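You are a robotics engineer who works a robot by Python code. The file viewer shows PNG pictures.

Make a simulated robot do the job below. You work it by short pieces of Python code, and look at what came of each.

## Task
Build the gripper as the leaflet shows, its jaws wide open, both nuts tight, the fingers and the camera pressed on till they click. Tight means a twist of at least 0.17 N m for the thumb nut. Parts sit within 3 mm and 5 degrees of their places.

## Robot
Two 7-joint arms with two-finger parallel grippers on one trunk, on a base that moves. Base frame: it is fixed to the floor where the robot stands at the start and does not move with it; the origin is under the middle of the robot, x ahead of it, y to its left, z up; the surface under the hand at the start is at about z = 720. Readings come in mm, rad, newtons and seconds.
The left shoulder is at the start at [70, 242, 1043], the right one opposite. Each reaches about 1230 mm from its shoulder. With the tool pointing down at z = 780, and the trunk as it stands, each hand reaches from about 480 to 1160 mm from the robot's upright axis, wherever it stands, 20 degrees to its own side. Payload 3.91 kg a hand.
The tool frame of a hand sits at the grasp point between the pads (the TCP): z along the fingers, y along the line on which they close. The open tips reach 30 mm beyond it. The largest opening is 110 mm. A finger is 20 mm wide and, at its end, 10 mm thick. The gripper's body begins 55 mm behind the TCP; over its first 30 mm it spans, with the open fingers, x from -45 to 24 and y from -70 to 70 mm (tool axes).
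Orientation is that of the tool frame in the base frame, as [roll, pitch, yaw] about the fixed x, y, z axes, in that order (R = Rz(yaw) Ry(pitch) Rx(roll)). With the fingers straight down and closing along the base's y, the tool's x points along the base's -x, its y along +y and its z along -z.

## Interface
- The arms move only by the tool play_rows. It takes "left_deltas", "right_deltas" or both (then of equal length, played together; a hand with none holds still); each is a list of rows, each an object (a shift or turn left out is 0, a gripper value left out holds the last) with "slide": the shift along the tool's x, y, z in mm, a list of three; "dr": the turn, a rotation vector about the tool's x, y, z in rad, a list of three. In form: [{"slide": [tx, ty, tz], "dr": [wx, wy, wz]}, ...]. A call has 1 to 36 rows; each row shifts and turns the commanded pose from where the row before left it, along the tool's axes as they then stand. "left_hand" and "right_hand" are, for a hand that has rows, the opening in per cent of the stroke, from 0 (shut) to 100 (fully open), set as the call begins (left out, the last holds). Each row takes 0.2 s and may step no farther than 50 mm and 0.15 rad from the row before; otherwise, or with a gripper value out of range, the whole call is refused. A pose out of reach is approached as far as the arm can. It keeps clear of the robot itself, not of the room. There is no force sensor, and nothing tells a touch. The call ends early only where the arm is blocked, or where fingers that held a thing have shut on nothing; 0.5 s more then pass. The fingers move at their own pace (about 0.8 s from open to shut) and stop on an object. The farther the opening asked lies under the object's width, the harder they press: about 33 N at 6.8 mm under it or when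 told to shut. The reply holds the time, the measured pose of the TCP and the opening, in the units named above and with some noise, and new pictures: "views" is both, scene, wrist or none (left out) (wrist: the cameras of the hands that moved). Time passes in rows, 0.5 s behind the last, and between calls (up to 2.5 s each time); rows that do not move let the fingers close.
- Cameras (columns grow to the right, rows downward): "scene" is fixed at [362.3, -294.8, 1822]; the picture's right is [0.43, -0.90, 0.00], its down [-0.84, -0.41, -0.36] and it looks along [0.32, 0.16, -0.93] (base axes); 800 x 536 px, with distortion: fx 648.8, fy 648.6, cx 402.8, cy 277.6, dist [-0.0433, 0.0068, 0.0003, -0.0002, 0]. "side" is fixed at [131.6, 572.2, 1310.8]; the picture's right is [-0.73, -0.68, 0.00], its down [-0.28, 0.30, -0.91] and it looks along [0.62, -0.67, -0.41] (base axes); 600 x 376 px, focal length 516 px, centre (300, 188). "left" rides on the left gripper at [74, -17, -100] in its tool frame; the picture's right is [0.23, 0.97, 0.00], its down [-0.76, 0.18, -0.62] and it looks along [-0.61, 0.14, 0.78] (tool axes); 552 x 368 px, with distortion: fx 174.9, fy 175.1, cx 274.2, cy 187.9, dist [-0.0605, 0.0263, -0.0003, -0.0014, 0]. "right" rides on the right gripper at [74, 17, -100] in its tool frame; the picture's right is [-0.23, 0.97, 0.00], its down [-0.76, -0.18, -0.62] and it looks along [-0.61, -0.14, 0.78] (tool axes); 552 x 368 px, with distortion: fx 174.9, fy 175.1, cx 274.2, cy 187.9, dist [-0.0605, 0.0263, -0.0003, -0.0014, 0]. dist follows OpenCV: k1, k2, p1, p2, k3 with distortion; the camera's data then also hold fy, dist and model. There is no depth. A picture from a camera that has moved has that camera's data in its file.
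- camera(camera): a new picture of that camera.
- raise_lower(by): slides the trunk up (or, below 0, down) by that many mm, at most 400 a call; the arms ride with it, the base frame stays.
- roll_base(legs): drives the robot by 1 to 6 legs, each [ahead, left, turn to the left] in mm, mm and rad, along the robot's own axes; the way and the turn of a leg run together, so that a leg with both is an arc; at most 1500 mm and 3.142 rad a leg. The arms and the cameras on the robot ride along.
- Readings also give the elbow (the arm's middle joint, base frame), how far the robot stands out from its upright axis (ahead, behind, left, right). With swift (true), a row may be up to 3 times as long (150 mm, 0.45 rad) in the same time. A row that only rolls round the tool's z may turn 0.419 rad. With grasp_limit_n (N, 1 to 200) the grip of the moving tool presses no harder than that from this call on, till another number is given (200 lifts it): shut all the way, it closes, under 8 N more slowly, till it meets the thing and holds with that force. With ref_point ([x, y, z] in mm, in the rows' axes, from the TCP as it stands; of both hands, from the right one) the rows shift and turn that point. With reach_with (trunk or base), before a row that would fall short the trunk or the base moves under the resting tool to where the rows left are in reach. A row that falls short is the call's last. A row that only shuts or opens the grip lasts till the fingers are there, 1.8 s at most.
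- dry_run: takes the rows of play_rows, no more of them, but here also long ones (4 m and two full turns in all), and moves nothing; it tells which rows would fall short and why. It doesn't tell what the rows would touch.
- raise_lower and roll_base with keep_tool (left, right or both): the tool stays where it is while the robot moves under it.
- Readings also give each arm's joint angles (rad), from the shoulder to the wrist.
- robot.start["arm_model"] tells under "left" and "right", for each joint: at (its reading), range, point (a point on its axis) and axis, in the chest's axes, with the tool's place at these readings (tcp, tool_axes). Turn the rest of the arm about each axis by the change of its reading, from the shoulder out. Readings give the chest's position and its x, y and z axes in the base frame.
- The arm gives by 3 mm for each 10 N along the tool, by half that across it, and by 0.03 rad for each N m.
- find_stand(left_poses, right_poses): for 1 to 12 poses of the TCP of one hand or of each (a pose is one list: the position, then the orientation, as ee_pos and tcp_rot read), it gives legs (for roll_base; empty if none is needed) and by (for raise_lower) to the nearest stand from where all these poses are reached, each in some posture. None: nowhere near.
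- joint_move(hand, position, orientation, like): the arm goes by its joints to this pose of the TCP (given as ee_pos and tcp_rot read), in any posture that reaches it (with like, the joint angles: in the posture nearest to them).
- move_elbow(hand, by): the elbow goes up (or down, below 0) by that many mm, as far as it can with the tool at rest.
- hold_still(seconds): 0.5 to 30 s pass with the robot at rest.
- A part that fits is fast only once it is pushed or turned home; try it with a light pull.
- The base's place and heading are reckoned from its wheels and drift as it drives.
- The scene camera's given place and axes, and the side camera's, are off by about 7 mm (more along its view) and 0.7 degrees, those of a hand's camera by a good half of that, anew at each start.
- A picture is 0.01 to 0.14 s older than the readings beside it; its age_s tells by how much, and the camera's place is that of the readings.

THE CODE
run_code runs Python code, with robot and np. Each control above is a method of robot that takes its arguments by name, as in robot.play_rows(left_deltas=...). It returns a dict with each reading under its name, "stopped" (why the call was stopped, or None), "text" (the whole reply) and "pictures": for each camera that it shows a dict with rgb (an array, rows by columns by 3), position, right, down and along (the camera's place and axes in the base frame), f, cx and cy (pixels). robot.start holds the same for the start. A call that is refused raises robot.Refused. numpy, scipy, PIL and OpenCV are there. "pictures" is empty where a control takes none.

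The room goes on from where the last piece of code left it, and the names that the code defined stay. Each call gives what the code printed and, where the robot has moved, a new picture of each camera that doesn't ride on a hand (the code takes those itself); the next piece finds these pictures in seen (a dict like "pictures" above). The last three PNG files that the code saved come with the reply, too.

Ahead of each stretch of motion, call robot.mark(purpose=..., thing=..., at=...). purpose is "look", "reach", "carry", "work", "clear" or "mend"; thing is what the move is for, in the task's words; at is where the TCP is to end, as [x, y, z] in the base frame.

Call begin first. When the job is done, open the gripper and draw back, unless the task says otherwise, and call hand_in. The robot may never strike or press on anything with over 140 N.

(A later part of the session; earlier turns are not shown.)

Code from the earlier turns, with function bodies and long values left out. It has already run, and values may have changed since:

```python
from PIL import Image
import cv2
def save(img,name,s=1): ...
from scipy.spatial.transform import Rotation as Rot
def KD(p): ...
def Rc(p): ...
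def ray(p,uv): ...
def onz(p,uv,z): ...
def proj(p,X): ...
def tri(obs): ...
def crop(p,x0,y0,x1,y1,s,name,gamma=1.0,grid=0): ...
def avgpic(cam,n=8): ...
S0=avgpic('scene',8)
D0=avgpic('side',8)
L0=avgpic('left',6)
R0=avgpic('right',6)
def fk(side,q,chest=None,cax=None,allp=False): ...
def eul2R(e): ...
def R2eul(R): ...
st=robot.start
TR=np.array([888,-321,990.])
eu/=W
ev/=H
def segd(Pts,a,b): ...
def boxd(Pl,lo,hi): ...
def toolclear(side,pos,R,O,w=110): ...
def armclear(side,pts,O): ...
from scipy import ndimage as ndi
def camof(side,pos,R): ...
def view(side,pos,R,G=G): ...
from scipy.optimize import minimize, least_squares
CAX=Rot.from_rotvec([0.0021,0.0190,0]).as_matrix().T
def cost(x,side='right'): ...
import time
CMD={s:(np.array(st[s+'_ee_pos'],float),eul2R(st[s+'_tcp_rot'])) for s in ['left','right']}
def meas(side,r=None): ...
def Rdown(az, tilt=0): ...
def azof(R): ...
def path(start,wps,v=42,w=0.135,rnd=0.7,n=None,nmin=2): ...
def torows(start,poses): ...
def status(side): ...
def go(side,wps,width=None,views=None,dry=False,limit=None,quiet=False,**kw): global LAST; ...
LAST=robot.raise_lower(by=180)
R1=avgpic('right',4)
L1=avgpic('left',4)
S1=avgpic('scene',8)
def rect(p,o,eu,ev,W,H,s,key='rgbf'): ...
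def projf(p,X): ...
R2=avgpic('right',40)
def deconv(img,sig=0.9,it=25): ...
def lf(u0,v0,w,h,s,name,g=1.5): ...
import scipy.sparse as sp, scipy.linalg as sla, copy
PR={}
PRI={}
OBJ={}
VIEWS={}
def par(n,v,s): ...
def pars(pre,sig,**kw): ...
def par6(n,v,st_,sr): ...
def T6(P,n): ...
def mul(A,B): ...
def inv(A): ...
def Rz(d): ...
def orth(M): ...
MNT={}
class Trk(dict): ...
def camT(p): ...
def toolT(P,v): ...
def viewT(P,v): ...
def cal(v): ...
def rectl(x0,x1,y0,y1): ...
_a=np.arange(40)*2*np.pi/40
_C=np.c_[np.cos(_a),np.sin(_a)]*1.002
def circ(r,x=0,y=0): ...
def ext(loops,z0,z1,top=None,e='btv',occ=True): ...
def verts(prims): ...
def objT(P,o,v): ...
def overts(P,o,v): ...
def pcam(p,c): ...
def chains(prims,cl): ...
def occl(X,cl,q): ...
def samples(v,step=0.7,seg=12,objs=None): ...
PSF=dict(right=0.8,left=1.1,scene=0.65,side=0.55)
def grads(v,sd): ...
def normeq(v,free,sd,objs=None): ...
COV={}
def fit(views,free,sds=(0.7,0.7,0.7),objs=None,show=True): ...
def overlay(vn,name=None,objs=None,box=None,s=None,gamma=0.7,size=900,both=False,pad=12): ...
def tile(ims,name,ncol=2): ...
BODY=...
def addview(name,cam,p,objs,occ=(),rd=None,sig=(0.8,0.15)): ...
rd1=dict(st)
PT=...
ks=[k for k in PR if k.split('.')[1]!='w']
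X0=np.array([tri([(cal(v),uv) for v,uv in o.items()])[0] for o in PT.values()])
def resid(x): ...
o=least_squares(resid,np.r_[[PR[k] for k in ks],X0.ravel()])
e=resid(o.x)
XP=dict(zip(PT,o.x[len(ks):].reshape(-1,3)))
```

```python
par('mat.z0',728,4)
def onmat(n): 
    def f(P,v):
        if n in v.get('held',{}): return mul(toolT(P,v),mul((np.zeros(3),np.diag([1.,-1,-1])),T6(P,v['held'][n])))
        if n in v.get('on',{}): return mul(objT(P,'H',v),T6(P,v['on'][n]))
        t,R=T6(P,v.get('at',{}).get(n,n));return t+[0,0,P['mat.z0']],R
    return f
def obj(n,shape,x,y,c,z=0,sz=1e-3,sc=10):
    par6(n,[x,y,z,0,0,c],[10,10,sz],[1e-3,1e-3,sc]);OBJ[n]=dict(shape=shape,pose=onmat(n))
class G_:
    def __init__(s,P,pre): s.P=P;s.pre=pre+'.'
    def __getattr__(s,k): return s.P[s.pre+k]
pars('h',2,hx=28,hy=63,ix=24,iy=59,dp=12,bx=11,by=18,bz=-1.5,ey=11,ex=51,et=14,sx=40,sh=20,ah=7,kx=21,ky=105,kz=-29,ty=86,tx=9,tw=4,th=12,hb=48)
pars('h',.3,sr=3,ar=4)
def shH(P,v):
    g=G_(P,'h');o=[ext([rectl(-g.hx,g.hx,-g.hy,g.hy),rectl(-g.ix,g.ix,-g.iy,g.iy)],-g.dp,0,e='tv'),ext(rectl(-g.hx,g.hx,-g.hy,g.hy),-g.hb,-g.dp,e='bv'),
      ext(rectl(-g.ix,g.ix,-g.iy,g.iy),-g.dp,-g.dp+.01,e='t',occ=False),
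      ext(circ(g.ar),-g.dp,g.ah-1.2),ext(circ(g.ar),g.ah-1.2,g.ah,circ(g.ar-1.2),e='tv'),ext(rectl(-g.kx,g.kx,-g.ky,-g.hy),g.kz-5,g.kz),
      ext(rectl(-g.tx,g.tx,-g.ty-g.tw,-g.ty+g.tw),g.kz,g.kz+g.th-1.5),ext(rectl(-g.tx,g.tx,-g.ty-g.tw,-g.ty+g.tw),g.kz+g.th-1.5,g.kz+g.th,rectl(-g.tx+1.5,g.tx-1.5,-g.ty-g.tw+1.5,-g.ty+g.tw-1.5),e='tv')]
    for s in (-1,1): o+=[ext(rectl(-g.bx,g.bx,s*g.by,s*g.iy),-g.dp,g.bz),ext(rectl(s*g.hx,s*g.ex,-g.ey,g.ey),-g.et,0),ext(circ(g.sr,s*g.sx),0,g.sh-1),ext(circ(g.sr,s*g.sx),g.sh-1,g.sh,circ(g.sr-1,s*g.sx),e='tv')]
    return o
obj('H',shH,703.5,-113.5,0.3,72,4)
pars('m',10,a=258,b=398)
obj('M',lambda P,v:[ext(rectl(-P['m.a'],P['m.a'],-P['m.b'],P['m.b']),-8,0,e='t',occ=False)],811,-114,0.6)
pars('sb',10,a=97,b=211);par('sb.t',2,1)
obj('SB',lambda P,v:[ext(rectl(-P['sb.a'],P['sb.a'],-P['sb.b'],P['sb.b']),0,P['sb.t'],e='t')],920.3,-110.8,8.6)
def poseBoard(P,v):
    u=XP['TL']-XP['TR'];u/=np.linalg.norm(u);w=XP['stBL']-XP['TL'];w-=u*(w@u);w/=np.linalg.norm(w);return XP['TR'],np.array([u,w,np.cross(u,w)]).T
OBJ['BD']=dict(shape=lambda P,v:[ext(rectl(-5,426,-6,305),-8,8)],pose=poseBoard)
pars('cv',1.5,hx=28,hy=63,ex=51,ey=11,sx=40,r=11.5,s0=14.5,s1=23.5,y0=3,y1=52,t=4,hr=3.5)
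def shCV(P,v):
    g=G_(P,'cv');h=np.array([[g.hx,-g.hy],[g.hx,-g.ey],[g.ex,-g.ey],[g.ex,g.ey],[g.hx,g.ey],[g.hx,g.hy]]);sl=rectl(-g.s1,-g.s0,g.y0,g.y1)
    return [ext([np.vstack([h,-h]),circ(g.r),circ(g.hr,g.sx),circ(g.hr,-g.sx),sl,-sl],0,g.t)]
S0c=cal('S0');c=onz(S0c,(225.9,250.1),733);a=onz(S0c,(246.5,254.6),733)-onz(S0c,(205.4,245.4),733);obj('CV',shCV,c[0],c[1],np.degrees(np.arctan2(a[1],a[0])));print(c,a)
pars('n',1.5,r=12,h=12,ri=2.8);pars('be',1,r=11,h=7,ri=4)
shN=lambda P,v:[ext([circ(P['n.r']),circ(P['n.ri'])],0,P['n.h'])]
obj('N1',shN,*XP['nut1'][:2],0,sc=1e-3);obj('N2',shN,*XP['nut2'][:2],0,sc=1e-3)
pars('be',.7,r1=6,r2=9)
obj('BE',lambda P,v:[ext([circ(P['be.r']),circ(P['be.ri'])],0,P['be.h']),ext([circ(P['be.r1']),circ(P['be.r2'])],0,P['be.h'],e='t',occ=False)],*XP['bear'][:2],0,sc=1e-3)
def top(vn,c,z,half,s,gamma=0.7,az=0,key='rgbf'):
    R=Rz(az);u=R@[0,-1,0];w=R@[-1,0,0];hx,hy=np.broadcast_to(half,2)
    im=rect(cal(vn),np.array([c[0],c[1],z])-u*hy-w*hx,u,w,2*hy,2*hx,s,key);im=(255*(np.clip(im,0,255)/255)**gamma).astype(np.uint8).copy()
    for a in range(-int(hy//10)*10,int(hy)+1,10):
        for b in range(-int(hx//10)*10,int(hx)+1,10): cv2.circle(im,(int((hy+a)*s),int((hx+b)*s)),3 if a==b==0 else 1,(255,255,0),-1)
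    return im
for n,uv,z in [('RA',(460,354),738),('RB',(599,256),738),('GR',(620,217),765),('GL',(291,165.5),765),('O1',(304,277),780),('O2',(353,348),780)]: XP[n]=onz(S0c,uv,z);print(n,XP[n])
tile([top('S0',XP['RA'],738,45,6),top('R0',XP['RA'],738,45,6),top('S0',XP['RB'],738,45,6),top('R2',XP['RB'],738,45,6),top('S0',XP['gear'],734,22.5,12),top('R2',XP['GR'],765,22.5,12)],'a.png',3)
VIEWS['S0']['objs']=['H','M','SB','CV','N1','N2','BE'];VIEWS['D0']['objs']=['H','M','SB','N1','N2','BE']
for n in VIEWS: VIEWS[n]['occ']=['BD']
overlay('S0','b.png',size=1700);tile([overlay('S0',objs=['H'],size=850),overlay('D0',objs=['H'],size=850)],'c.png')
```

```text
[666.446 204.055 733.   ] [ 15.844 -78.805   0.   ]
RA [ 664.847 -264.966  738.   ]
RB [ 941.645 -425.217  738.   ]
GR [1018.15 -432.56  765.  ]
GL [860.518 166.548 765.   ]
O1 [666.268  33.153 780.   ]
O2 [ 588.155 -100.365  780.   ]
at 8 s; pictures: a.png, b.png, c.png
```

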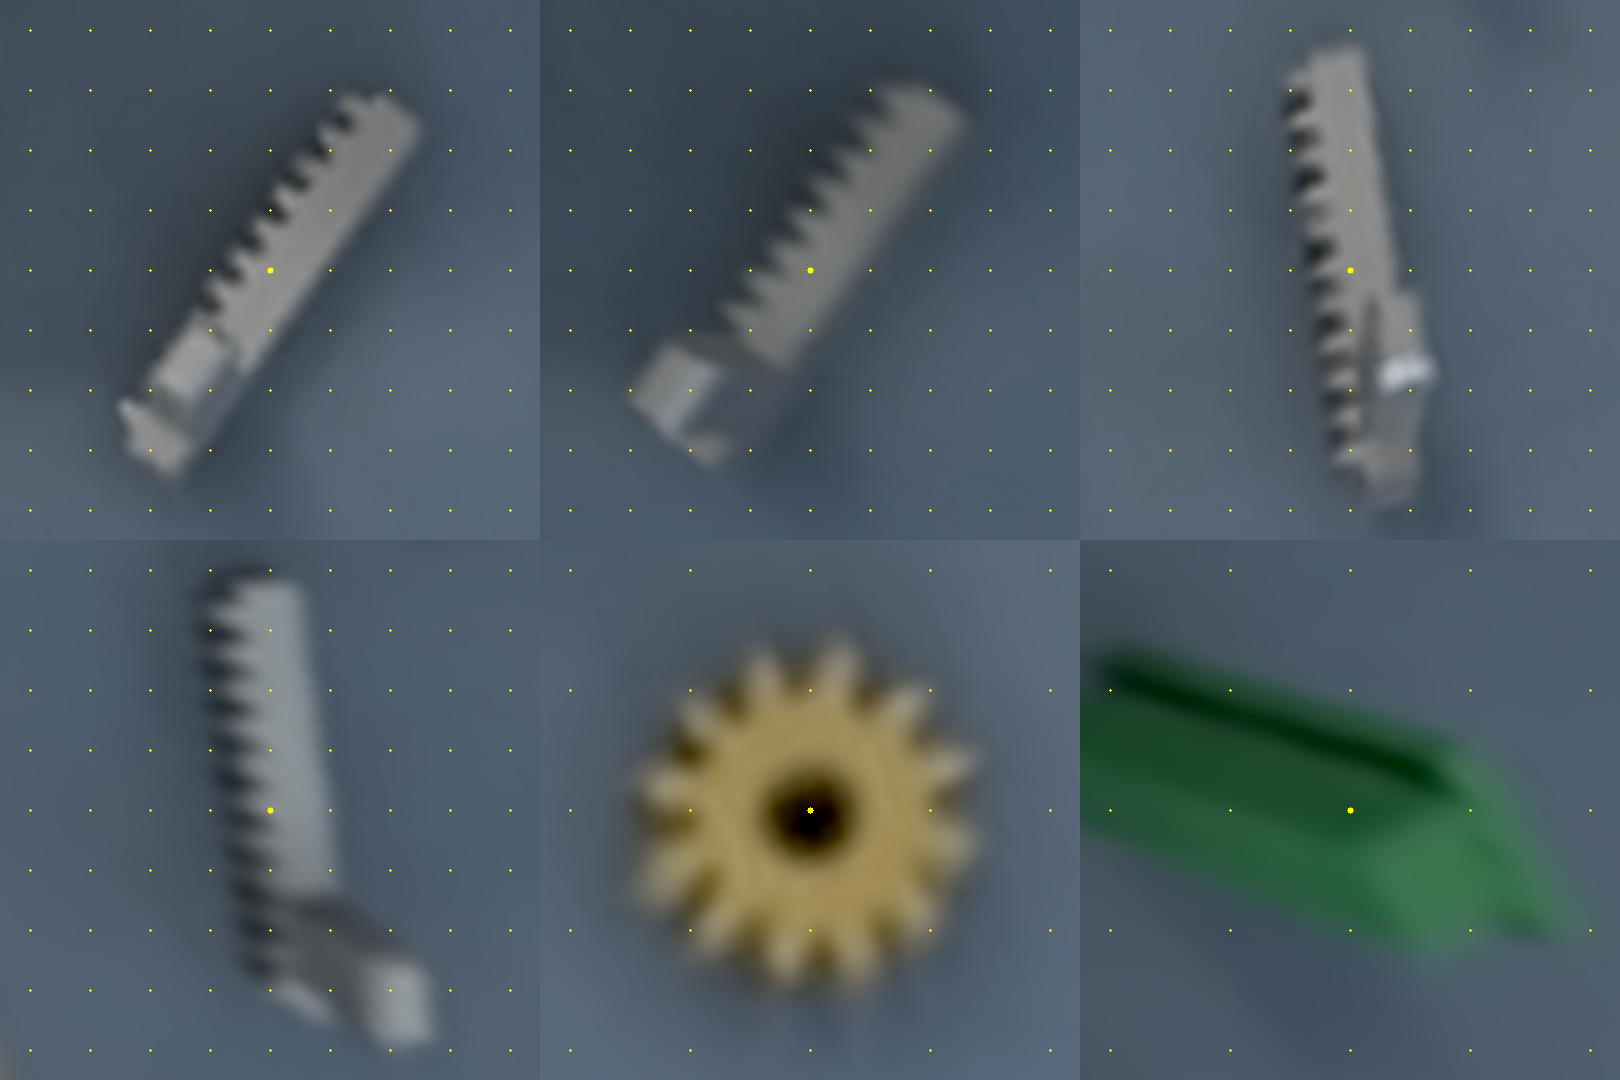

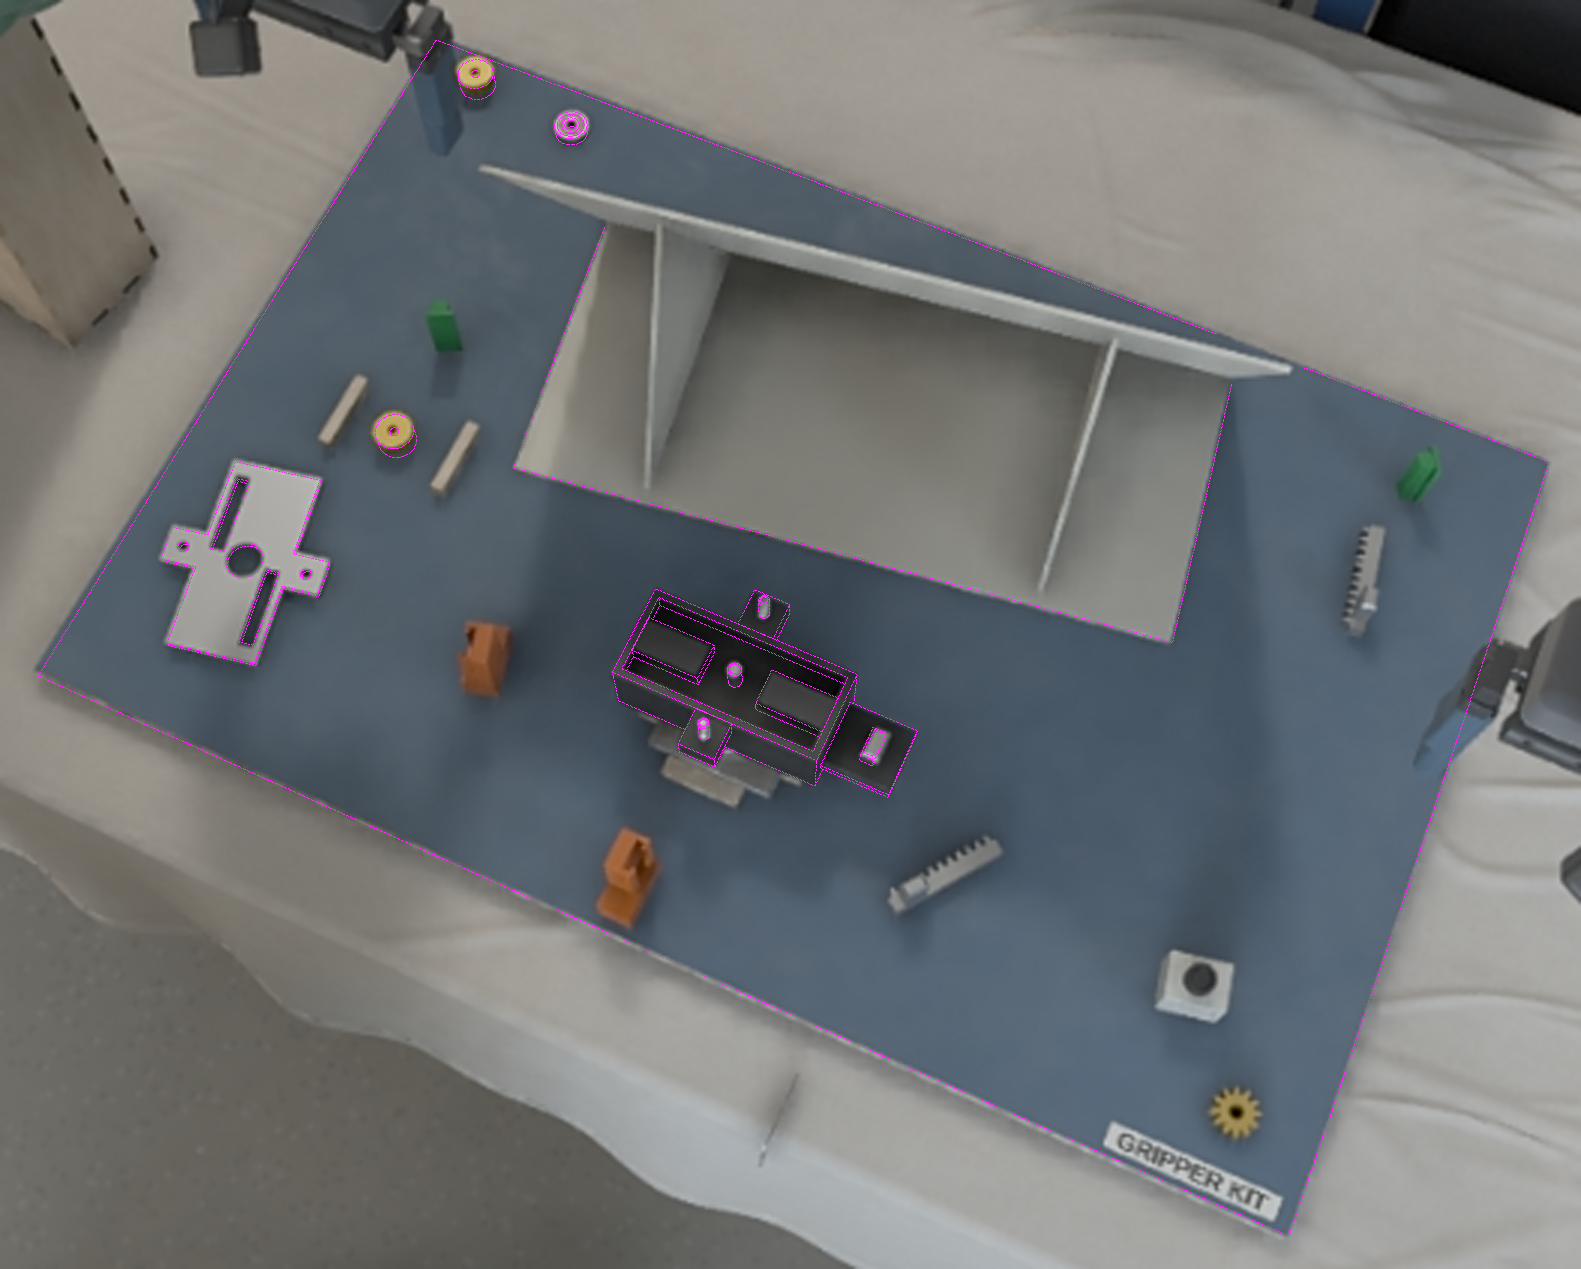

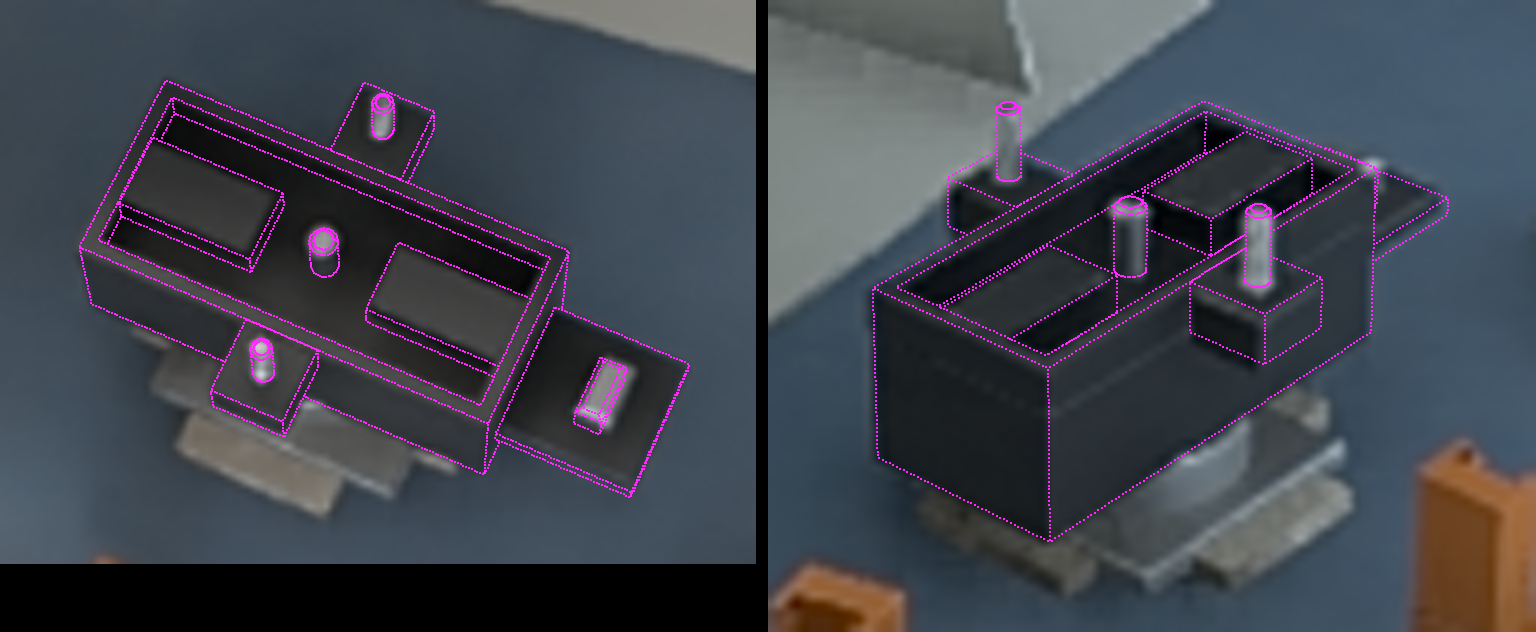

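```python
pars('r',1.5,x0=-12,x1=61,yb=4.2,yr=4.2,yt=8.5,t0=-7,h=10,px=7,py=4,ph=30);pars('r',.5,wr=1.9,wt=.5,ch=1.5);par('r.p',6.283,.02)
def shR(P,v):
    g=G_(P,'r');pts=[(g.x0,-g.yb),(g.x1,-g.yb),(g.x1,g.yr)];t0,p,wr,wt,yr,yt=g.t0,g.p,g.wr,g.wt,g.yr,g.yt
    for i in range(10,-1,-1): c=t0+i*p;pts+=[(c+wr,yr),(c+wt,yt),(c-wt,yt),(c-wr,yr)]
    pts.append((g.x0,yr));b=rectl(-g.px,g.px,-g.py,g.py)
    return [ext(np.array(pts),0,g.h),ext(b,g.h,g.ph-g.ch),ext(b,g.ph-g.ch,g.ph,rectl(g.ch-g.px,g.px-g.ch,g.ch-g.py,g.py-g.ch),e='tv')]
obj('RB',shR,917.7,-430.6,7.5);obj('RA',shR,642.6,-252.3,-35.4)
pars('g',1,ro=14,rr=9.5,h=8,ri=4.3);pars('g',.5,wr=1.6,wt=.6)
def shG(P,v):
    g=G_(P,'g');t=np.array([g.rr-1j*g.wr,g.ro-1j*g.wt,g.ro+1j*g.wt,g.rr+1j*g.wr]);z=(np.exp(1j*np.arange(12)*np.pi/6)[:,None]*t).ravel()
    return [ext([np.c_[z.real,z.imag],circ(g.ri)],0,g.h)]
obj('G',shG,*XP['gear'][:2],17.5)
pars('c',2,a=16,b=14,h=30,lr=8.5,lh=6)
obj('C',lambda P,v:[ext(rectl(-P['c.a'],P['c.a'],-P['c.b'],P['c.b']),0,P['c.h']),ext(circ(P['c.lr']),P['c.h'],P['c.h']+P['c.lh'])],*XP['lens'][:2],-77)
pars('f',2,xb=10.5,xf=10.5,hy=12,fy=26,fh=18,h=58,xt=4,gx=1,g0=8,g1=5.5)
def shF(P,v):
    g=G_(P,'f');pr=lambda xb:np.array([(-xb,-g.hy),(g.xf,-g.hy),(g.xf,-g.g1),(g.gx,-g.g0),(g.gx,g.g0),(g.xf,g.g1),(g.xf,g.hy),(-xb,g.hy)])
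    return [ext(rectl(-g.xb,g.xf,-g.fy,g.hy),0,g.fh),ext(pr(g.xb),g.fh,g.h,pr(g.xt))]
obj('O2',shF,586,-100.5,-90);obj('O1',shF,665,33,110)
pars('w',2,a=22,b=3.5,h=10)
shW=lambda P,v:[ext(rectl(-P['w.a'],P['w.a'],-P['w.b'],P['w.b']),0,P['w.h'])]
obj('W1',shW,*onz(S0c,(258.8,200),738)[:2],0);obj('W2',shW,*onz(S0c,(296.2,215.5),738)[:2],0)
def chains(prims,cl):
    out=[];k=0
    for q in prims:
        for a in q['l0']:
            n=len(a);sm=n==40
            for off,f in [(k,'b'),(k+n,'t')]:
                if f not in q['e']: continue
                E=[(off+i,off+(i+1)%n) for i in range(n)]
                if sm: out+=[E]
                elif n==47: out+=[[e] for e in E[:2]+E[-1:]]+[E[2+j:-1:4] for j in range(4)]
                elif n==48: out+=[E[j::4] for j in range(4)]
                else: out+=[[e] for e in E]
            if 'v' in q['e']:
                E=[(k+i,k+n+i) for i in range(n)]
                if sm:
                    d=np.roll(a,-1,0)-a;f=(d[:,0]*(cl[1]-a[:,1])-d[:,1]*(cl[0]-a[:,0]))>0
                    out+=[[E[i]] for i in np.where(f!=np.roll(f,1))[0]]
                elif n==47: out+=[[e] for e in E[:3]+E[-1:]]+[E[3+j:-1:4] for j in range(4)]
                elif n==48: out+=[E[j::4] for j in range(4)]
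                else: out+=[[e] for e in E]
            k+=2*n
    return out
ALL=['H','M','SB','CV','N1','N2','BE','RA','RB','G','C','W1','W2']
VIEWS['S0']['objs']=list(ALL);VIEWS['S1']['objs']=list(ALL);VIEWS['D0']['objs']=['H','M','SB','N1','N2','BE','RA','RB','G','C','W2']
VIEWS['R0']['objs']=['H','M','SB','RA','RB','G','C'];VIEWS['R1']['objs']=['H','M','SB','RA','RB','G','C','N1','W1','W2'];VIEWS['R2']['objs']=['M','RB']
VIEWS['L0']['objs']=['M','SB','CV','N1','N2','BE','W1','W2'];VIEWS['L1']['objs']=list(VIEWS['L0']['objs'])
VS=['S0','D0','R0','R1','R2','L0','L1'];t0=time.time()
fit(VS,['left','right','scene','side','mat','m','sb','w','c']+VS[2:]+ALL,sds=(1.5,1.5,1.2,1.0),show=False);print(time.time()-t0)
fit(VS,['left','right','scene','side','mat','m','sb','w','c','h','cv','n','be','r','g']+VS[2:]+ALL,sds=(1,.7,.7,.7,.7));print(time.time()-t0)
tile([overlay(v,objs=o,size=540) for v,o in [('S0',['RA']),('S0',['RB']),('R2',['RB']),('S0',['O1']),('S0',['O2']),('D0',['O1']),('D0',['O2']),('S0',['C','G']),('R0',['H'])]],'a.png',3)
```

```text
10.228585481643677
rms {'S0': 0.098, 'D0': 0.122, 'R0': 0.088, 'R1': 0.091, 'R2': 0.065, 'L0': 0.063, 'L1': 0.068} last step 0.11 be.r2
  left x=5.86(1.76) y=-0.24(1.59) z=0.43(2.06) a=0.05(0.12) b=-0.56(0.13) c=0.18(0.19)
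  right x=3.10(1.10) y=2.34(1.01) z=-0.08(2.07) a=-0.21(0.11) b=-0.25(0.11) c=0.12(0.18)
  scene x=-2.93(1.58) y=2.46(1.62) z=3.94(2.76) a=0.01(0.03) b=-0.77(0.04) c=-1.11(0.16)
  side x=1.93(3.27) y=-3.29(3.17) z=-2.57(2.18) a=0.20(0.02) b=-0.50(0.03) c=-0.05(0.17)
  mat z0=729.57(2.20)
  m a=259.25(0.66) b=399.42(1.01)
  sb a=96.82(7.09) b=210.23(0.54) t=2.51(0.16)
  w a=24.91(0.15) b=4.07(0.07) h=11.69(0.24)
  c a=17.56(0.13) b=13.56(0.10) h=30.51(0.31) lr=8.72(0.12) lh=6.16(0.69)
  h hx=28.65(0.10) hy=63.29(0.18) ix=23.52(0.09) iy=58.28(0.20) dp=10.07(0.47) bx=9.82(0.07) by=18.96(0.14) bz=-0.61(0.15) ey=11.74(0.19) ex=50.21(0.20) et=14.60(0.30) sx=39.95(0.14) sh=21.26(0.55) ah=7.69(0.29) kx=19.43(0.17) ky=105.76(0.35) kz=-25.99(0.30) ty=87.91(0.37) tx=9.27(0.28) tw=5.54(0.22) th=11.50(0.51) hb=47.08(0.25) sr=3.10(0.10) ar=4.20(0.12)
  cv hx=29.24(0.11) hy=63.77(0.20) ex=51.32(0.21) ey=12.35(0.15) sx=39.96(0.20) r=11.10(0.13) s0=14.65(0.12) s1=23.98(0.15) y0=2.62(0.27) y1=53.86(0.26) t=7.20(0.40) hr=2.92(0.23)
  n r=12.56(0.08) h=14.97(0.28) ri=2.89(0.25)
  be r=11.39(0.27) h=7.00(0.39) ri=3.41(0.73) r1=6.07(0.67) r2=8.81(0.55)
  r x0=-12.98(0.32) x1=58.86(0.30) yb=4.72(0.20) yr=4.57(0.27) yt=8.98(0.38) t0=-8.31(0.20) h=10.01(0.28) px=6.97(0.16) py=4.46(0.14) ph=31.73(0.35) wr=2.09(0.25) wt=0.74(0.26) ch=1.25(0.26) p=6.28(0.02)
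  g ro=13.79(0.24) rr=9.54(0.39) h=9.63(0.35) ri=3.82(0.16) wr=1.43(0.30) wt=0.74(0.23)
  R0 x=-0.00(0.70) y=0.23(0.70) z=0.01(0.67) a=-0.10(0.10) b=0.05(0.11) c=-0.06(0.10) w=110.00(0.15)
  R1 x=-0.23(0.79) y=-0.46(0.74) z=-1.44(0.78) a=-0.09(0.11) b=-0.04(0.11) c=0.02(0.10) w=110.00(0.15)
  R2 x=0.22(0.79) y=0.05(0.79) z=0.34(0.75) a=-0.17(0.12) b=0.01(0.13) c=0.09(0.12) w=110.00(0.15)
  L0 x=0.22(0.71) y=0.22(0.70) z=0.02(0.70) a=-0.03(0.12) b=-0.08(0.12) c=-0.02(0.12) w=110.00(0.15)
  L1 x=-1.85(0.86) y=-0.82(0.76) z=-0.15(0.80) a=0.04(0.12) b=-0.03(0.13) c=-0.02(0.12) w=110.00(0.15)
  H x=704.80(1.09) y=-114.56(0.97) z=70.66(0.25) a=0.00(0.00) b=-0.00(0.00) c=0.38(0.17)
  M x=814.85(1.04) y=-114.51(0.90) z=-0.00(0.00) a=0.00(0.00) b=0.00(0.00) c=0.35(0.16)
  SB x=920.69(7.02) y=-112.39(1.39) z=0.00(0.00) a=0.00(0.00) b=-0.00(0.00) c=8.49(0.16)
  CV x=667.73(1.80) y=200.79(1.62) z=0.00(0.00) a=-0.00(0.00) b=-0.00(0.00) c=-78.69(0.18)
  N1 x=781.54(1.65) y=158.39(1.46) z=0.00(0.00) a=-0.00(0.00) b=0.00(0.00) c=0.00(0.00)
  N2 x=1045.63(1.96) y=240.53(1.76) z=0.00(0.00) a=0.00(0.00) b=-0.00(0.00) c=0.00(0.00)
  BE x=1039.28(1.77) y=164.56(1.58) z=0.00(0.00) a=0.00(0.00) b=-0.00(0.00) c=0.00(0.00)
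  RA x=645.49(0.99) y=-253.66(0.89) z=0.00(0.00) a=0.00(0.00) b=0.00(0.00) c=-35.92(0.35)
  RB x=922.03(0.87) y=-432.48(0.76) z=0.00(0.00) a=0.00(0.00) b=-0.00(0.00) c=7.75(0.32)
  G x=607.32(1.06) y=-465.05(0.97) z=0.00(0.00) a=-0.00(0.00) b=0.00(0.00) c=19.28(0.47)
  C x=661.65(0.95) y=-418.39(0.85) z=0.00(0.00) a=-0.00(0.00) b=0.00(0.00) c=-79.23(0.41)
  W1 x=782.95(1.75) y=195.44(1.54) z=-0.00(0.00) a=-0.00(0.00) b=-0.00(0.00) c=0.28(0.39)
  W2 x=783.31(1.55) y=115.53(1.36) z=0.00(0.00) a=0.00(0.00) b=-0.00(0.00) c=0.32(0.35)
22.058838367462158
at 8 s; pictures: a.png
```

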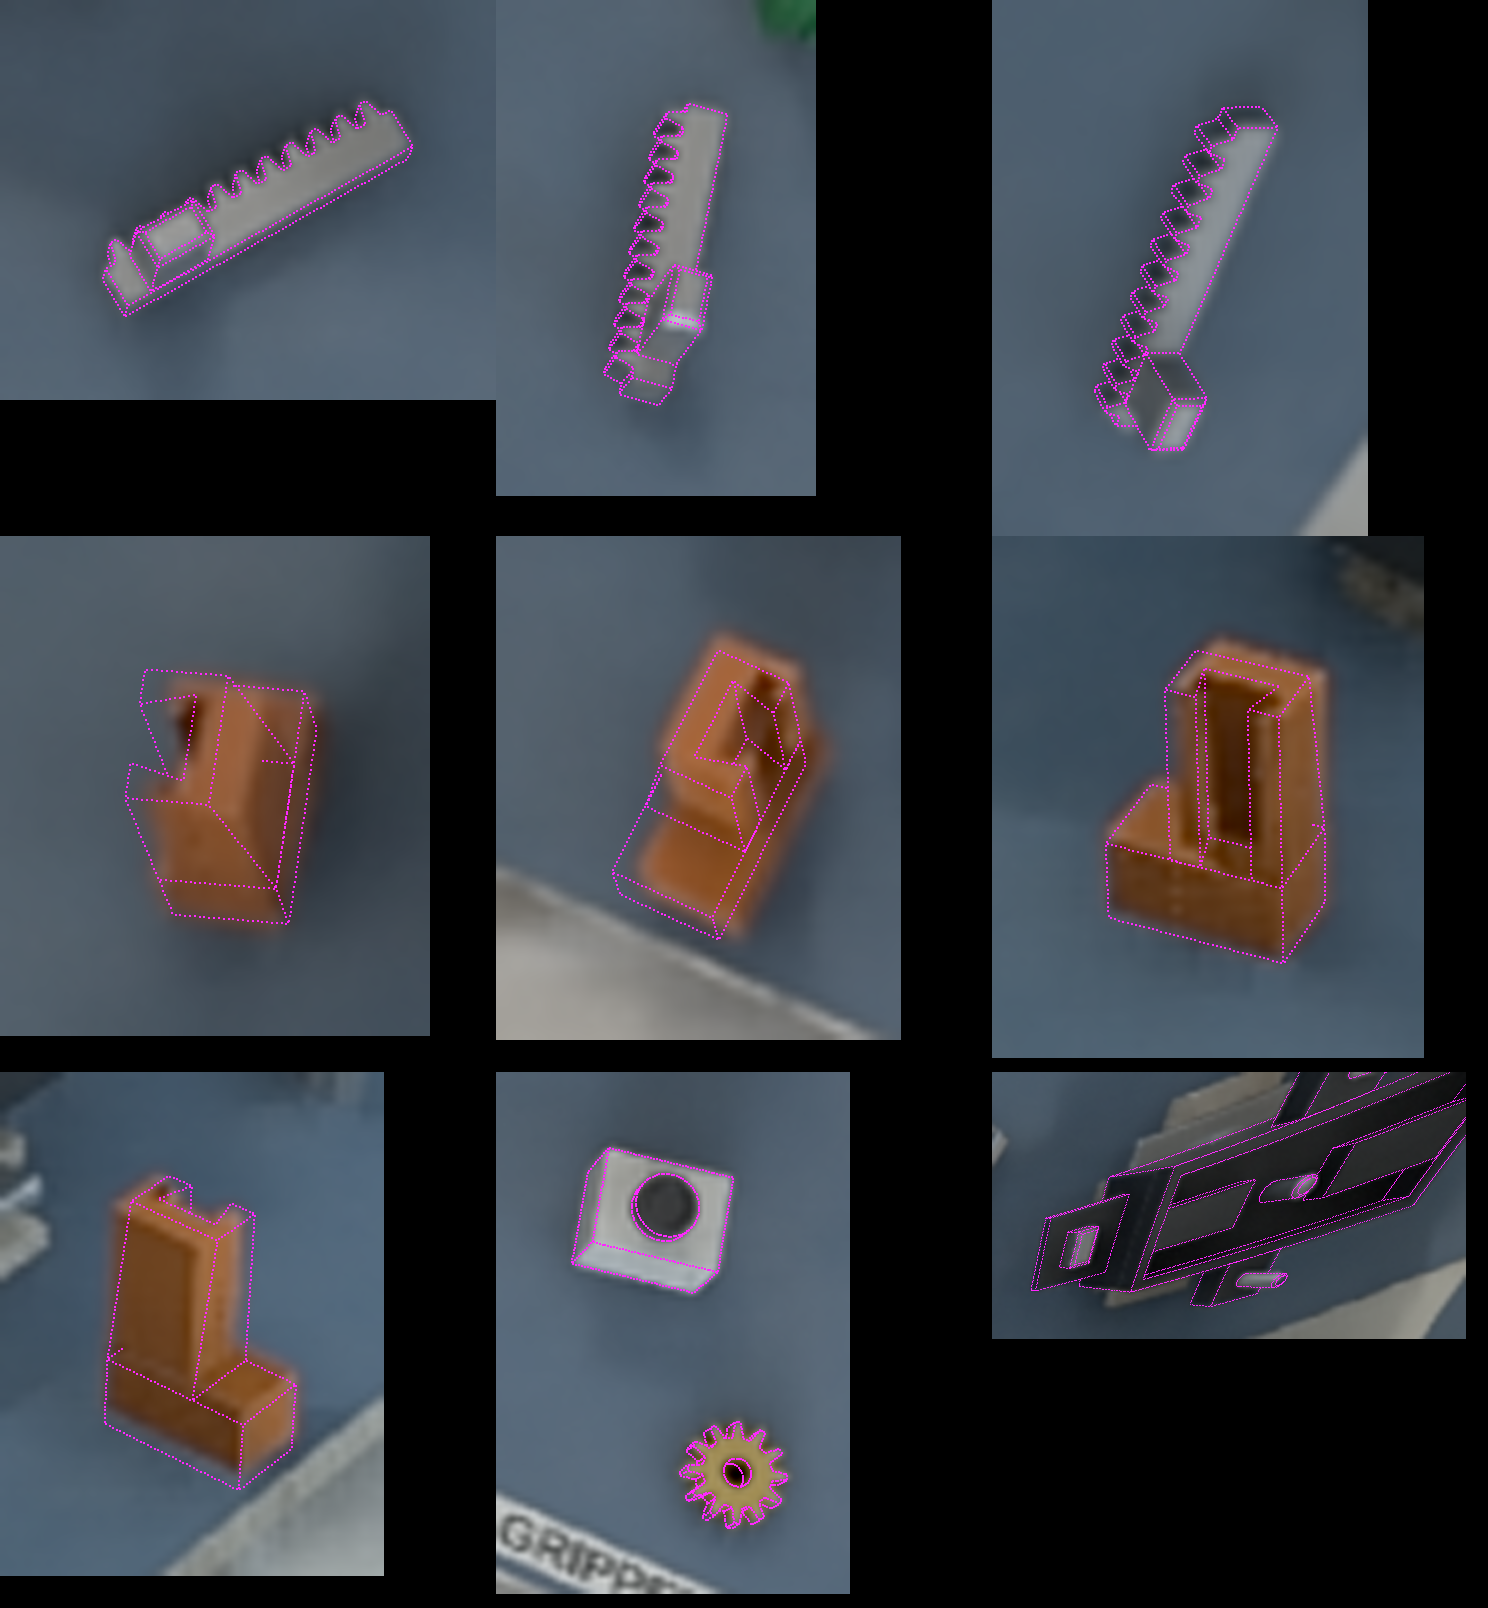

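```python
GAM=1.0
def grads(v,sd):
    if (sd,GAM) not in v['g']:
        im=(v['p']['rgbf']/100)**GAM*100/GAM;sl=ndi.gaussian_filter((v['p']['rgbf'].mean(2)/100+.03)**(GAM-1),1.5)
        im=im@np.array([[.299,.587,.114],[-.169*.7,-.331*.7,.35],[.35,-.419*.7,-.081*.7]],np.float32).T
        gx=ndi.gaussian_filter(im,(sd,sd,0),order=(0,1,0));gy=ndi.gaussian_filter(im,(sd,sd,0),order=(1,0,0))
        mg=np.sqrt((gx**2+gy**2).sum(2));sg=np.hypot(PSF[v['cam']],sd)
        v['g'][(sd,GAM)]=(gx,gy,ndi.gaussian_filter(ndi.maximum_filter(mg,int(4+3*sd)|1),1.5)+2.5/sg*(sl-1))
    return v['g'][(sd,GAM)]
FREE=['left','right','scene','side','mat','m','sb','w','c','h','cv','n','be','r','g']+VS[2:]+ALL
PRs=dict(PR)
for GAM in (1.0,2.2):
    rm=fit(VS,FREE,sds=(.7,)*4,show=False)
    print(GAM,{k:round(PR[k],2) for k in ['h.hx','h.ix','h.hy','h.iy','h.bx','cv.hx','cv.hy','cv.t','cv.r','cv.s0','cv.s1','w.b','r.yb','r.yr','r.py','n.r','be.r','c.a','c.b']})
    for vn in ['S0','D0','R0','R2','L0']:
        v=VIEWS[vn];old=PSF[v['cam']];o=[]
        for s in (.3,.45,.6,.75,.9,1.05,1.2,1.35):
            PSF[v['cam']]=s;v['g']={};o.append(normeq(v,{},.7)[3])
        PSF[v['cam']]=old;v['g']={};print(vn,np.array(o).round(4))
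def shGF(P,v):
    w=P[v['name']+'.w']/2
    return [ext(rectl(-10,10,s*w,s*(w+10)),-55,30) for s in (-1,1)]
OBJ['GF']=dict(shape=shGF,pose=lambda P,v:toolT(P,v))
tile([overlay('R0',objs=['GF'],box=(145,155,235,245),s=6,both=True),overlay('R2',objs=['GF'],box=(325,125,415,215),s=6,both=True),overlay('L0',objs=['GF'],box=(315,155,405,245),s=6,both=True)],'a.png',1)
```

```text
1.0 {'h.hx': np.float64(28.65), 'h.ix': np.float64(23.52), 'h.hy': np.float64(63.29), 'h.iy': np.float64(58.28), 'h.bx': np.float64(9.82), 'cv.hx': np.float64(29.25), 'cv.hy': np.float64(63.78), 'cv.t': np.float64(7.2), 'cv.r': np.float64(11.1), 'cv.s0': np.float64(14.65), 'cv.s1': np.float64(23.98), 'w.b': np.float64(4.07), 'r.yb': np.float64(4.72), 'r.yr': np.float64(4.52), 'r.py': np.float64(4.47), 'n.r': np.float64(12.56), 'be.r': np.float64(11.36), 'c.a': np.float64(17.56), 'c.b': np.float64(13.56)}
S0 [0.096 0.091 0.095 0.105 0.118 0.133 0.145 0.153]
D0 [0.117 0.119 0.125 0.134 0.144 0.153 0.162 0.168]
R0 [0.106 0.096 0.089 0.087 0.093 0.105 0.117 0.128]
R2 [0.1   0.083 0.067 0.063 0.075 0.095 0.113 0.131]
L0 [0.138 0.121 0.106 0.084 0.067 0.061 0.07  0.087]
2.2 {'h.hx': np.float64(28.82), 'h.ix': np.float64(23.85), 'h.hy': np.float64(63.34), 'h.iy': np.float64(58.8), 'h.bx': np.float64(9.42), 'cv.hx': np.float64(28.86), 'cv.hy': np.float64(63.43), 'cv.t': np.float64(7.45), 'cv.r': np.float64(11.6), 'cv.s0': np.float64(14.18), 'cv.s1': np.float64(24.47), 'w.b': np.float64(3.53), 'r.yb': np.float64(4.44), 'r.yr': np.float64(4.13), 'r.py': np.float64(4.32), 'n.r': np.float64(11.95), 'be.r': np.float64(11.13), 'c.a': np.float64(17.4), 'c.b': np.float64(13.32)}
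S0 [0.095 0.092 0.096 0.106 0.119 0.133 0.144 0.151]
D0 [0.113 0.115 0.121 0.13  0.139 0.147 0.155 0.161]
R0 [0.099 0.091 0.085 0.085 0.092 0.103 0.115 0.125]
R2 [0.095 0.08  0.067 0.067 0.079 0.097 0.113 0.13 ]
L0 [0.133 0.116 0.101 0.079 0.064 0.06  0.072 0.09 ]
at 8 s; pictures: a.png
```

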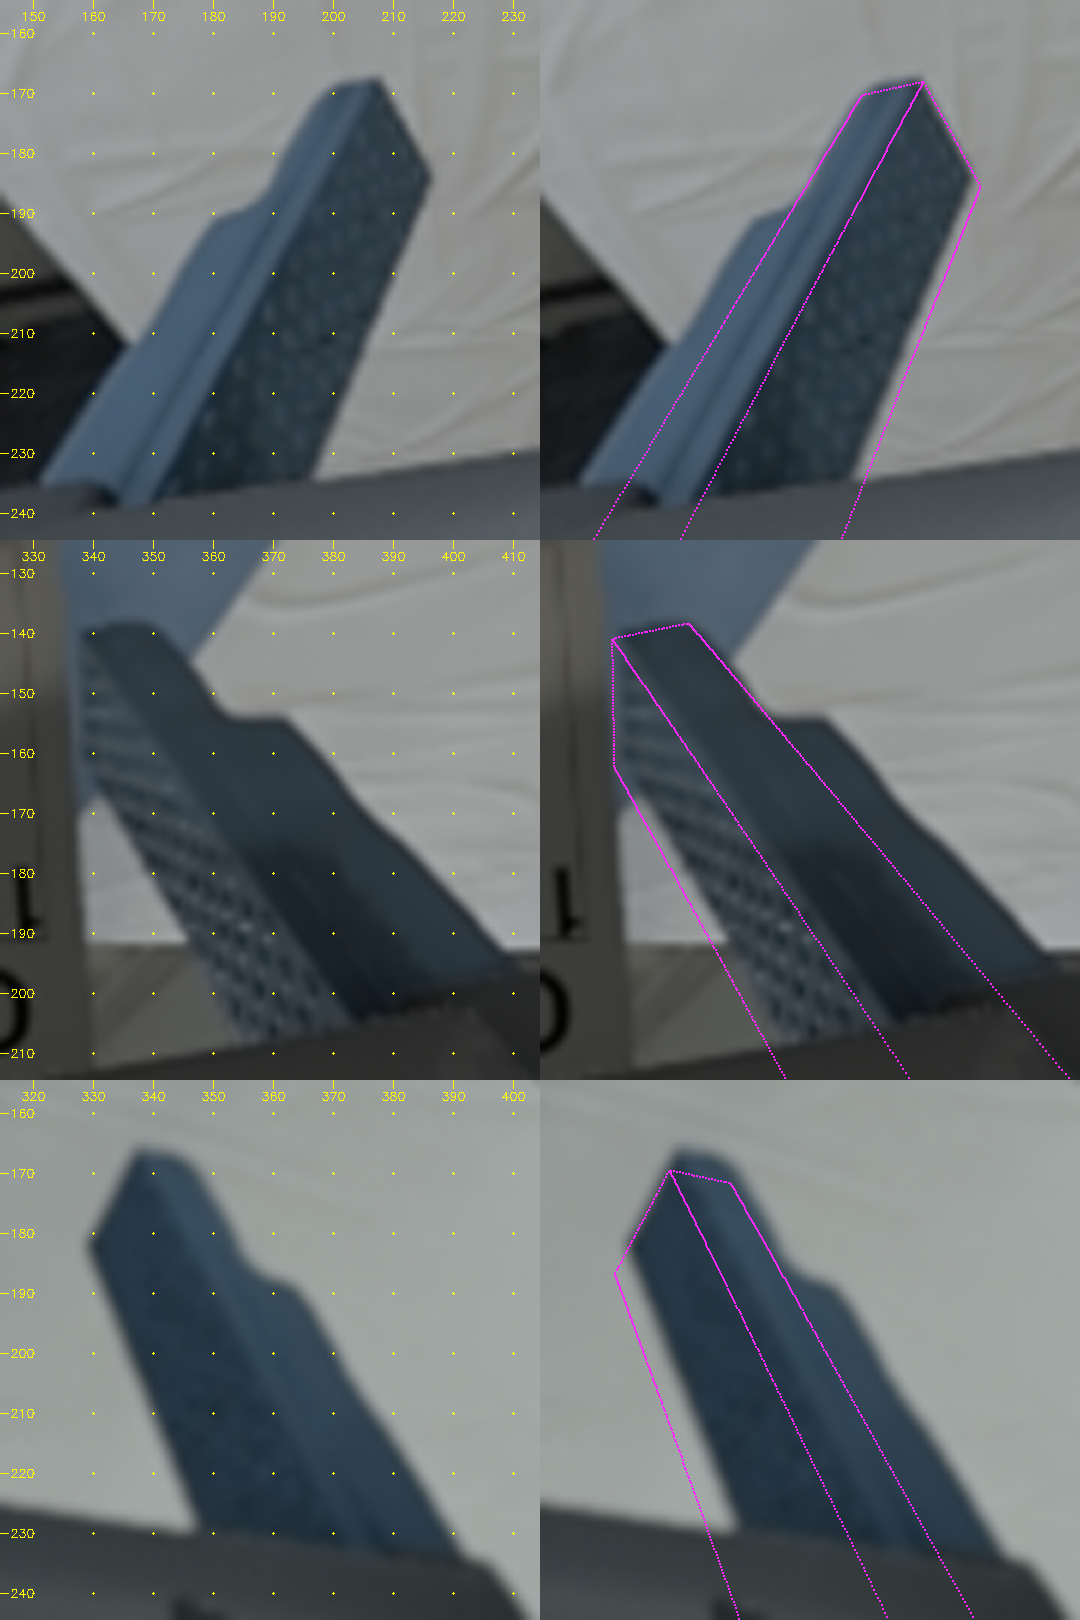

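```python
GAM=2.2;PSF.update(scene=.45,side=.35,right=.67,left=1.0)
for v in VIEWS.values(): v['g']={}
pars('gf',.3,x=10,z=30)
def shGF(P,v):
    w=P[v['name']+'.w']/2
    return [ext(np.array([[-P['gf.x'],s*w],[P['gf.x'],s*w]]),-40,P['gf.z'],e='tv',occ=False) for s in (-1,1)]
OBJ['GF']['shape']=shGF
def fingerview(n):
    v=dict(VIEWS[n]);m=np.ones((368,552),np.uint8);cv2.fillPoly(m,[np.array(BODY[v['cam']])-[0,3]],0);v.update(mask=m,dm=cv2.distanceTransform(m,cv2.DIST_L2,3),objs=['GF'],occ=[],w=0.4);VIEWS[n+'f']=v;return n+'f'
FV=[fingerview(n) for n in ['R0','R1','R2','L0','L1']]
PR['left.x']-=3;PR['right.x']-=1
fit(FV,['left','right'],sds=(2,2,1.5,1,1,.7,.7))
pars('f',2,xb=10.5,xu=8,xf=10.5,xg=7,hy=12,fy=26,fh=18,h=58,gx=1,g0=8,g1=5.5)
def shF(P,v):
    g=G_(P,'f')
    return [ext(rectl(-g.xb,g.xb,-g.fy,g.hy),0,g.fh),ext(np.array([(-g.xu,-g.hy),(g.xg,-g.hy),(g.xg,-g.g1),(g.gx,-g.g0),(g.gx,g.g0),(g.xg,g.g1),(g.xg,g.hy),(-g.xu,g.hy)]),g.fh,g.h)]
OBJ['O1']['shape']=OBJ['O2']['shape']=shF;PR['O2.y']-=3;PR['O2.x']+=2;PR['O1.y']-=1;par('f.xu',10,2);par('f.xg',5,2);par('f.gx',-1,2)
for n in ['S0','D0']: VIEWS[n]['objs']+=['O1','O2']
fit(['S0','D0'],['O1','O2','f'],sds=(1.3,1,1,.7,.7,.7,.7),objs=['O1','O2'])
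FREE+=['O1','O2','f','gf']
fit(VS+FV,FREE,sds=(1.5,1.5,1,.7,.7,.7,.7))
tile([overlay(v,objs=o,size=540) for v,o in [('R0f',None),('L0f',None),('S0',['O1']),('S0',['O2']),('D0',['O1']),('D0',['O2'])]],'a.png',3)
```

```text
rms {'R0f': 0.114, 'R1f': 0.116, 'R2f': 0.133, 'L0f': 0.102, 'L1f': 0.092} last step 0.02 right.z
  left x=1.55(0.33) y=0.48(0.49) z=-1.18(0.39) a=0.08(0.11) b=-0.57(0.19) c=0.19(0.20)
  right x=1.33(0.21) y=1.08(0.36) z=1.56(0.28) a=-0.23(0.08) b=-0.60(0.13) c=-0.26(0.15)
rms {'S0': 0.108, 'D0': 0.121} last step 0.01 O1.c
  O1 x=664.15(0.14) y=33.03(0.17) z=-0.00(0.00) a=0.00(0.00) b=-0.00(0.00) c=105.24(0.57)
  O2 x=589.19(0.09) y=-104.95(0.17) z=0.00(0.00) a=0.00(0.00) b=-0.00(0.00) c=-90.97(0.44)
  f xb=10.57(0.14) xf=10.50(2.00) hy=11.88(0.09) fy=26.67(0.20) fh=18.28(0.27) h=55.69(0.12) xt=4.00(2.00) gx=-0.22(0.20) g0=10.07(0.45) g1=5.93(0.35) xu=10.27(0.17) xg=6.46(0.23)
rms {'S0': 0.092, 'D0': 0.113, 'R0': 0.083, 'R1': 0.086, 'R2': 0.065, 'L0': 0.06, 'L1': 0.066, 'R0f': 0.102, 'R1f': 0.109, 'R2f': 0.131, 'L0f': 0.096, 'L1f': 0.091} last step 0.05 r.yt
  left x=1.17(0.21) y=0.71(0.28) z=-1.36(0.45) a=0.09(0.08) b=-0.31(0.11) c=0.28(0.11)
  right x=0.35(0.16) y=1.63(0.23) z=0.38(0.40) a=-0.27(0.06) b=-0.11(0.08) c=0.06(0.10)
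  scene x=-0.21(0.86) y=2.41(0.93) z=4.87(1.09) a=0.05(0.02) b=-0.72(0.03) c=-1.17(0.07)
  side x=5.41(1.39) y=-2.82(1.47) z=-1.75(0.84) a=0.20(0.02) b=-0.48(0.02) c=-0.13(0.08)
  mat z0=730.47(0.86)
  m a=259.23(0.35) b=399.60(0.53)
  sb a=95.76(7.08) b=209.84(0.28) t=2.65(0.14)
  w a=24.49(0.13) b=3.65(0.06) h=11.76(0.22)
  c a=17.39(0.10) b=13.36(0.08) h=30.49(0.24) lr=9.18(0.11) lh=6.43(0.67)
  h hx=28.81(0.07) hy=63.32(0.11) ix=23.81(0.07) iy=58.70(0.17) dp=11.32(0.61) bx=9.37(0.07) by=19.35(0.13) bz=-0.97(0.16) ey=12.25(0.22) ex=50.40(0.17) et=14.89(0.32) sx=40.07(0.12) sh=21.81(0.49) ah=6.69(0.32) kx=19.78(0.16) ky=106.00(0.25) kz=-26.37(0.29) ty=88.17(0.29) tx=9.13(0.24) tw=5.01(0.21) th=11.71(0.46) hb=47.42(0.24) sr=2.90(0.09) ar=3.99(0.17)
  cv hx=28.87(0.08) hy=63.33(0.13) ex=50.88(0.15) ey=11.94(0.12) sx=39.95(0.17) r=11.61(0.11) s0=14.09(0.10) s1=24.33(0.12) y0=2.24(0.22) y1=54.34(0.20) t=7.78(0.35) hr=3.52(0.16)
  n r=11.98(0.07) h=15.04(0.25) ri=3.34(0.18)
  be r=11.29(0.25) h=7.18(0.35) ri=3.63(0.62) r1=6.19(0.66) r2=8.88(0.49)
  r x0=-12.93(0.29) x1=58.34(0.23) yb=4.41(0.17) yr=4.11(0.22) yt=9.22(0.42) t0=-8.38(0.18) h=10.52(0.23) px=7.06(0.14) py=4.40(0.13) ph=32.10(0.27) wr=1.95(0.21) wt=0.05(0.20) ch=1.59(0.21) p=6.28(0.02)
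  g ro=13.66(0.24) rr=9.30(0.27) h=9.78(0.30) ri=4.40(0.13) wr=1.58(0.29) wt=0.61(0.23)
  R0 x=-0.35(0.64) y=0.80(0.61) z=0.95(0.53) a=-0.09(0.07) b=0.01(0.09) c=-0.16(0.09) w=110.04(0.11)
  R1 x=-0.08(0.72) y=0.07(0.65) z=-0.71(0.61) a=-0.09(0.07) b=-0.05(0.09) c=-0.09(0.09) w=110.05(0.11)
  R2 x=1.25(0.70) y=-0.18(0.62) z=0.29(0.73) a=-0.16(0.10) b=-0.16(0.11) c=0.18(0.11) w=110.04(0.11)
  L0 x=-0.74(0.65) y=-0.21(0.62) z=-0.84(0.55) a=-0.05(0.08) b=-0.10(0.11) c=-0.00(0.10) w=109.97(0.12)
  L1 x=-1.88(0.80) y=-0.96(0.68) z=-1.12(0.61) a=-0.00(0.09) b=0.00(0.12) c=-0.02(0.11) w=109.99(0.12)
  H x=706.73(0.51) y=-114.36(0.50) z=71.04(0.18) a=0.00(0.00) b=-0.00(0.00) c=0.32(0.08)
  M x=816.74(0.53) y=-114.30(0.47) z=-0.00(0.00) a=0.00(0.00) b=0.00(0.00) c=0.27(0.07)
  SB x=921.77(7.00) y=-112.58(1.14) z=0.00(0.00) a=0.00(0.00) b=-0.00(0.00) c=8.39(0.07)
  CV x=669.98(0.72) y=200.94(0.71) z=0.00(0.00) a=0.00(0.00) b=-0.00(0.00) c=-78.75(0.10)
  N1 x=783.70(0.67) y=158.49(0.64) z=0.00(0.00) a=0.00(0.00) b=0.00(0.00) c=0.00(0.00)
  N2 x=1047.57(0.94) y=240.02(0.81) z=0.00(0.00) a=-0.00(0.00) b=0.00(0.00) c=0.00(0.00)
  BE x=1041.24(0.85) y=164.28(0.72) z=0.00(0.00) a=0.00(0.00) b=0.00(0.00) c=0.00(0.00)
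  RA x=647.33(0.54) y=-253.46(0.54) z=-0.00(0.00) a=0.00(0.00) b=0.00(0.00) c=-35.83(0.28)
  RB x=923.20(0.65) y=-432.29(0.61) z=0.00(0.00) a=0.00(0.00) b=-0.00(0.00) c=7.75(0.26)
  G x=608.90(0.64) y=-464.61(0.65) z=0.00(0.00) a=-0.00(0.00) b=0.00(0.00) c=19.15(0.40)
  C x=663.16(0.59) y=-418.04(0.59) z=0.00(0.00) a=-0.00(0.00) b=0.00(0.00) c=-79.44(0.32)
  W1 x=785.19(0.72) y=195.54(0.68) z=0.00(0.00) a=0.00(0.00) b=-0.00(0.00) c=0.24(0.32)
  W2 x=785.42(0.66) y=115.68(0.60) z=0.00(0.00) a=0.00(0.00) b=-0.00(0.00) c=0.19(0.30)
  O1 x=666.66(0.60) y=33.05(0.60) z=-0.00(0.00) a=0.00(0.00) b=-0.00(0.00) c=105.09(0.57)
  O2 x=591.46(0.56) y=-104.69(0.59) z=0.00(0.00) a=0.00(0.00) b=-0.00(0.00) c=-91.08(0.44)
  f xb=10.55(0.14) xf=10.50(2.00) hy=11.88(0.09) fy=26.66(0.20) fh=18.31(0.31) h=55.69(0.21) xt=4.00(2.00) gx=-0.23(0.20) g0=10.08(0.44) g1=5.96(0.35) xu=10.26(0.17) xg=6.46(0.23)
  gf x=9.75(0.04) z=29.97(0.30)
at 8 s; pictures: a.png
```

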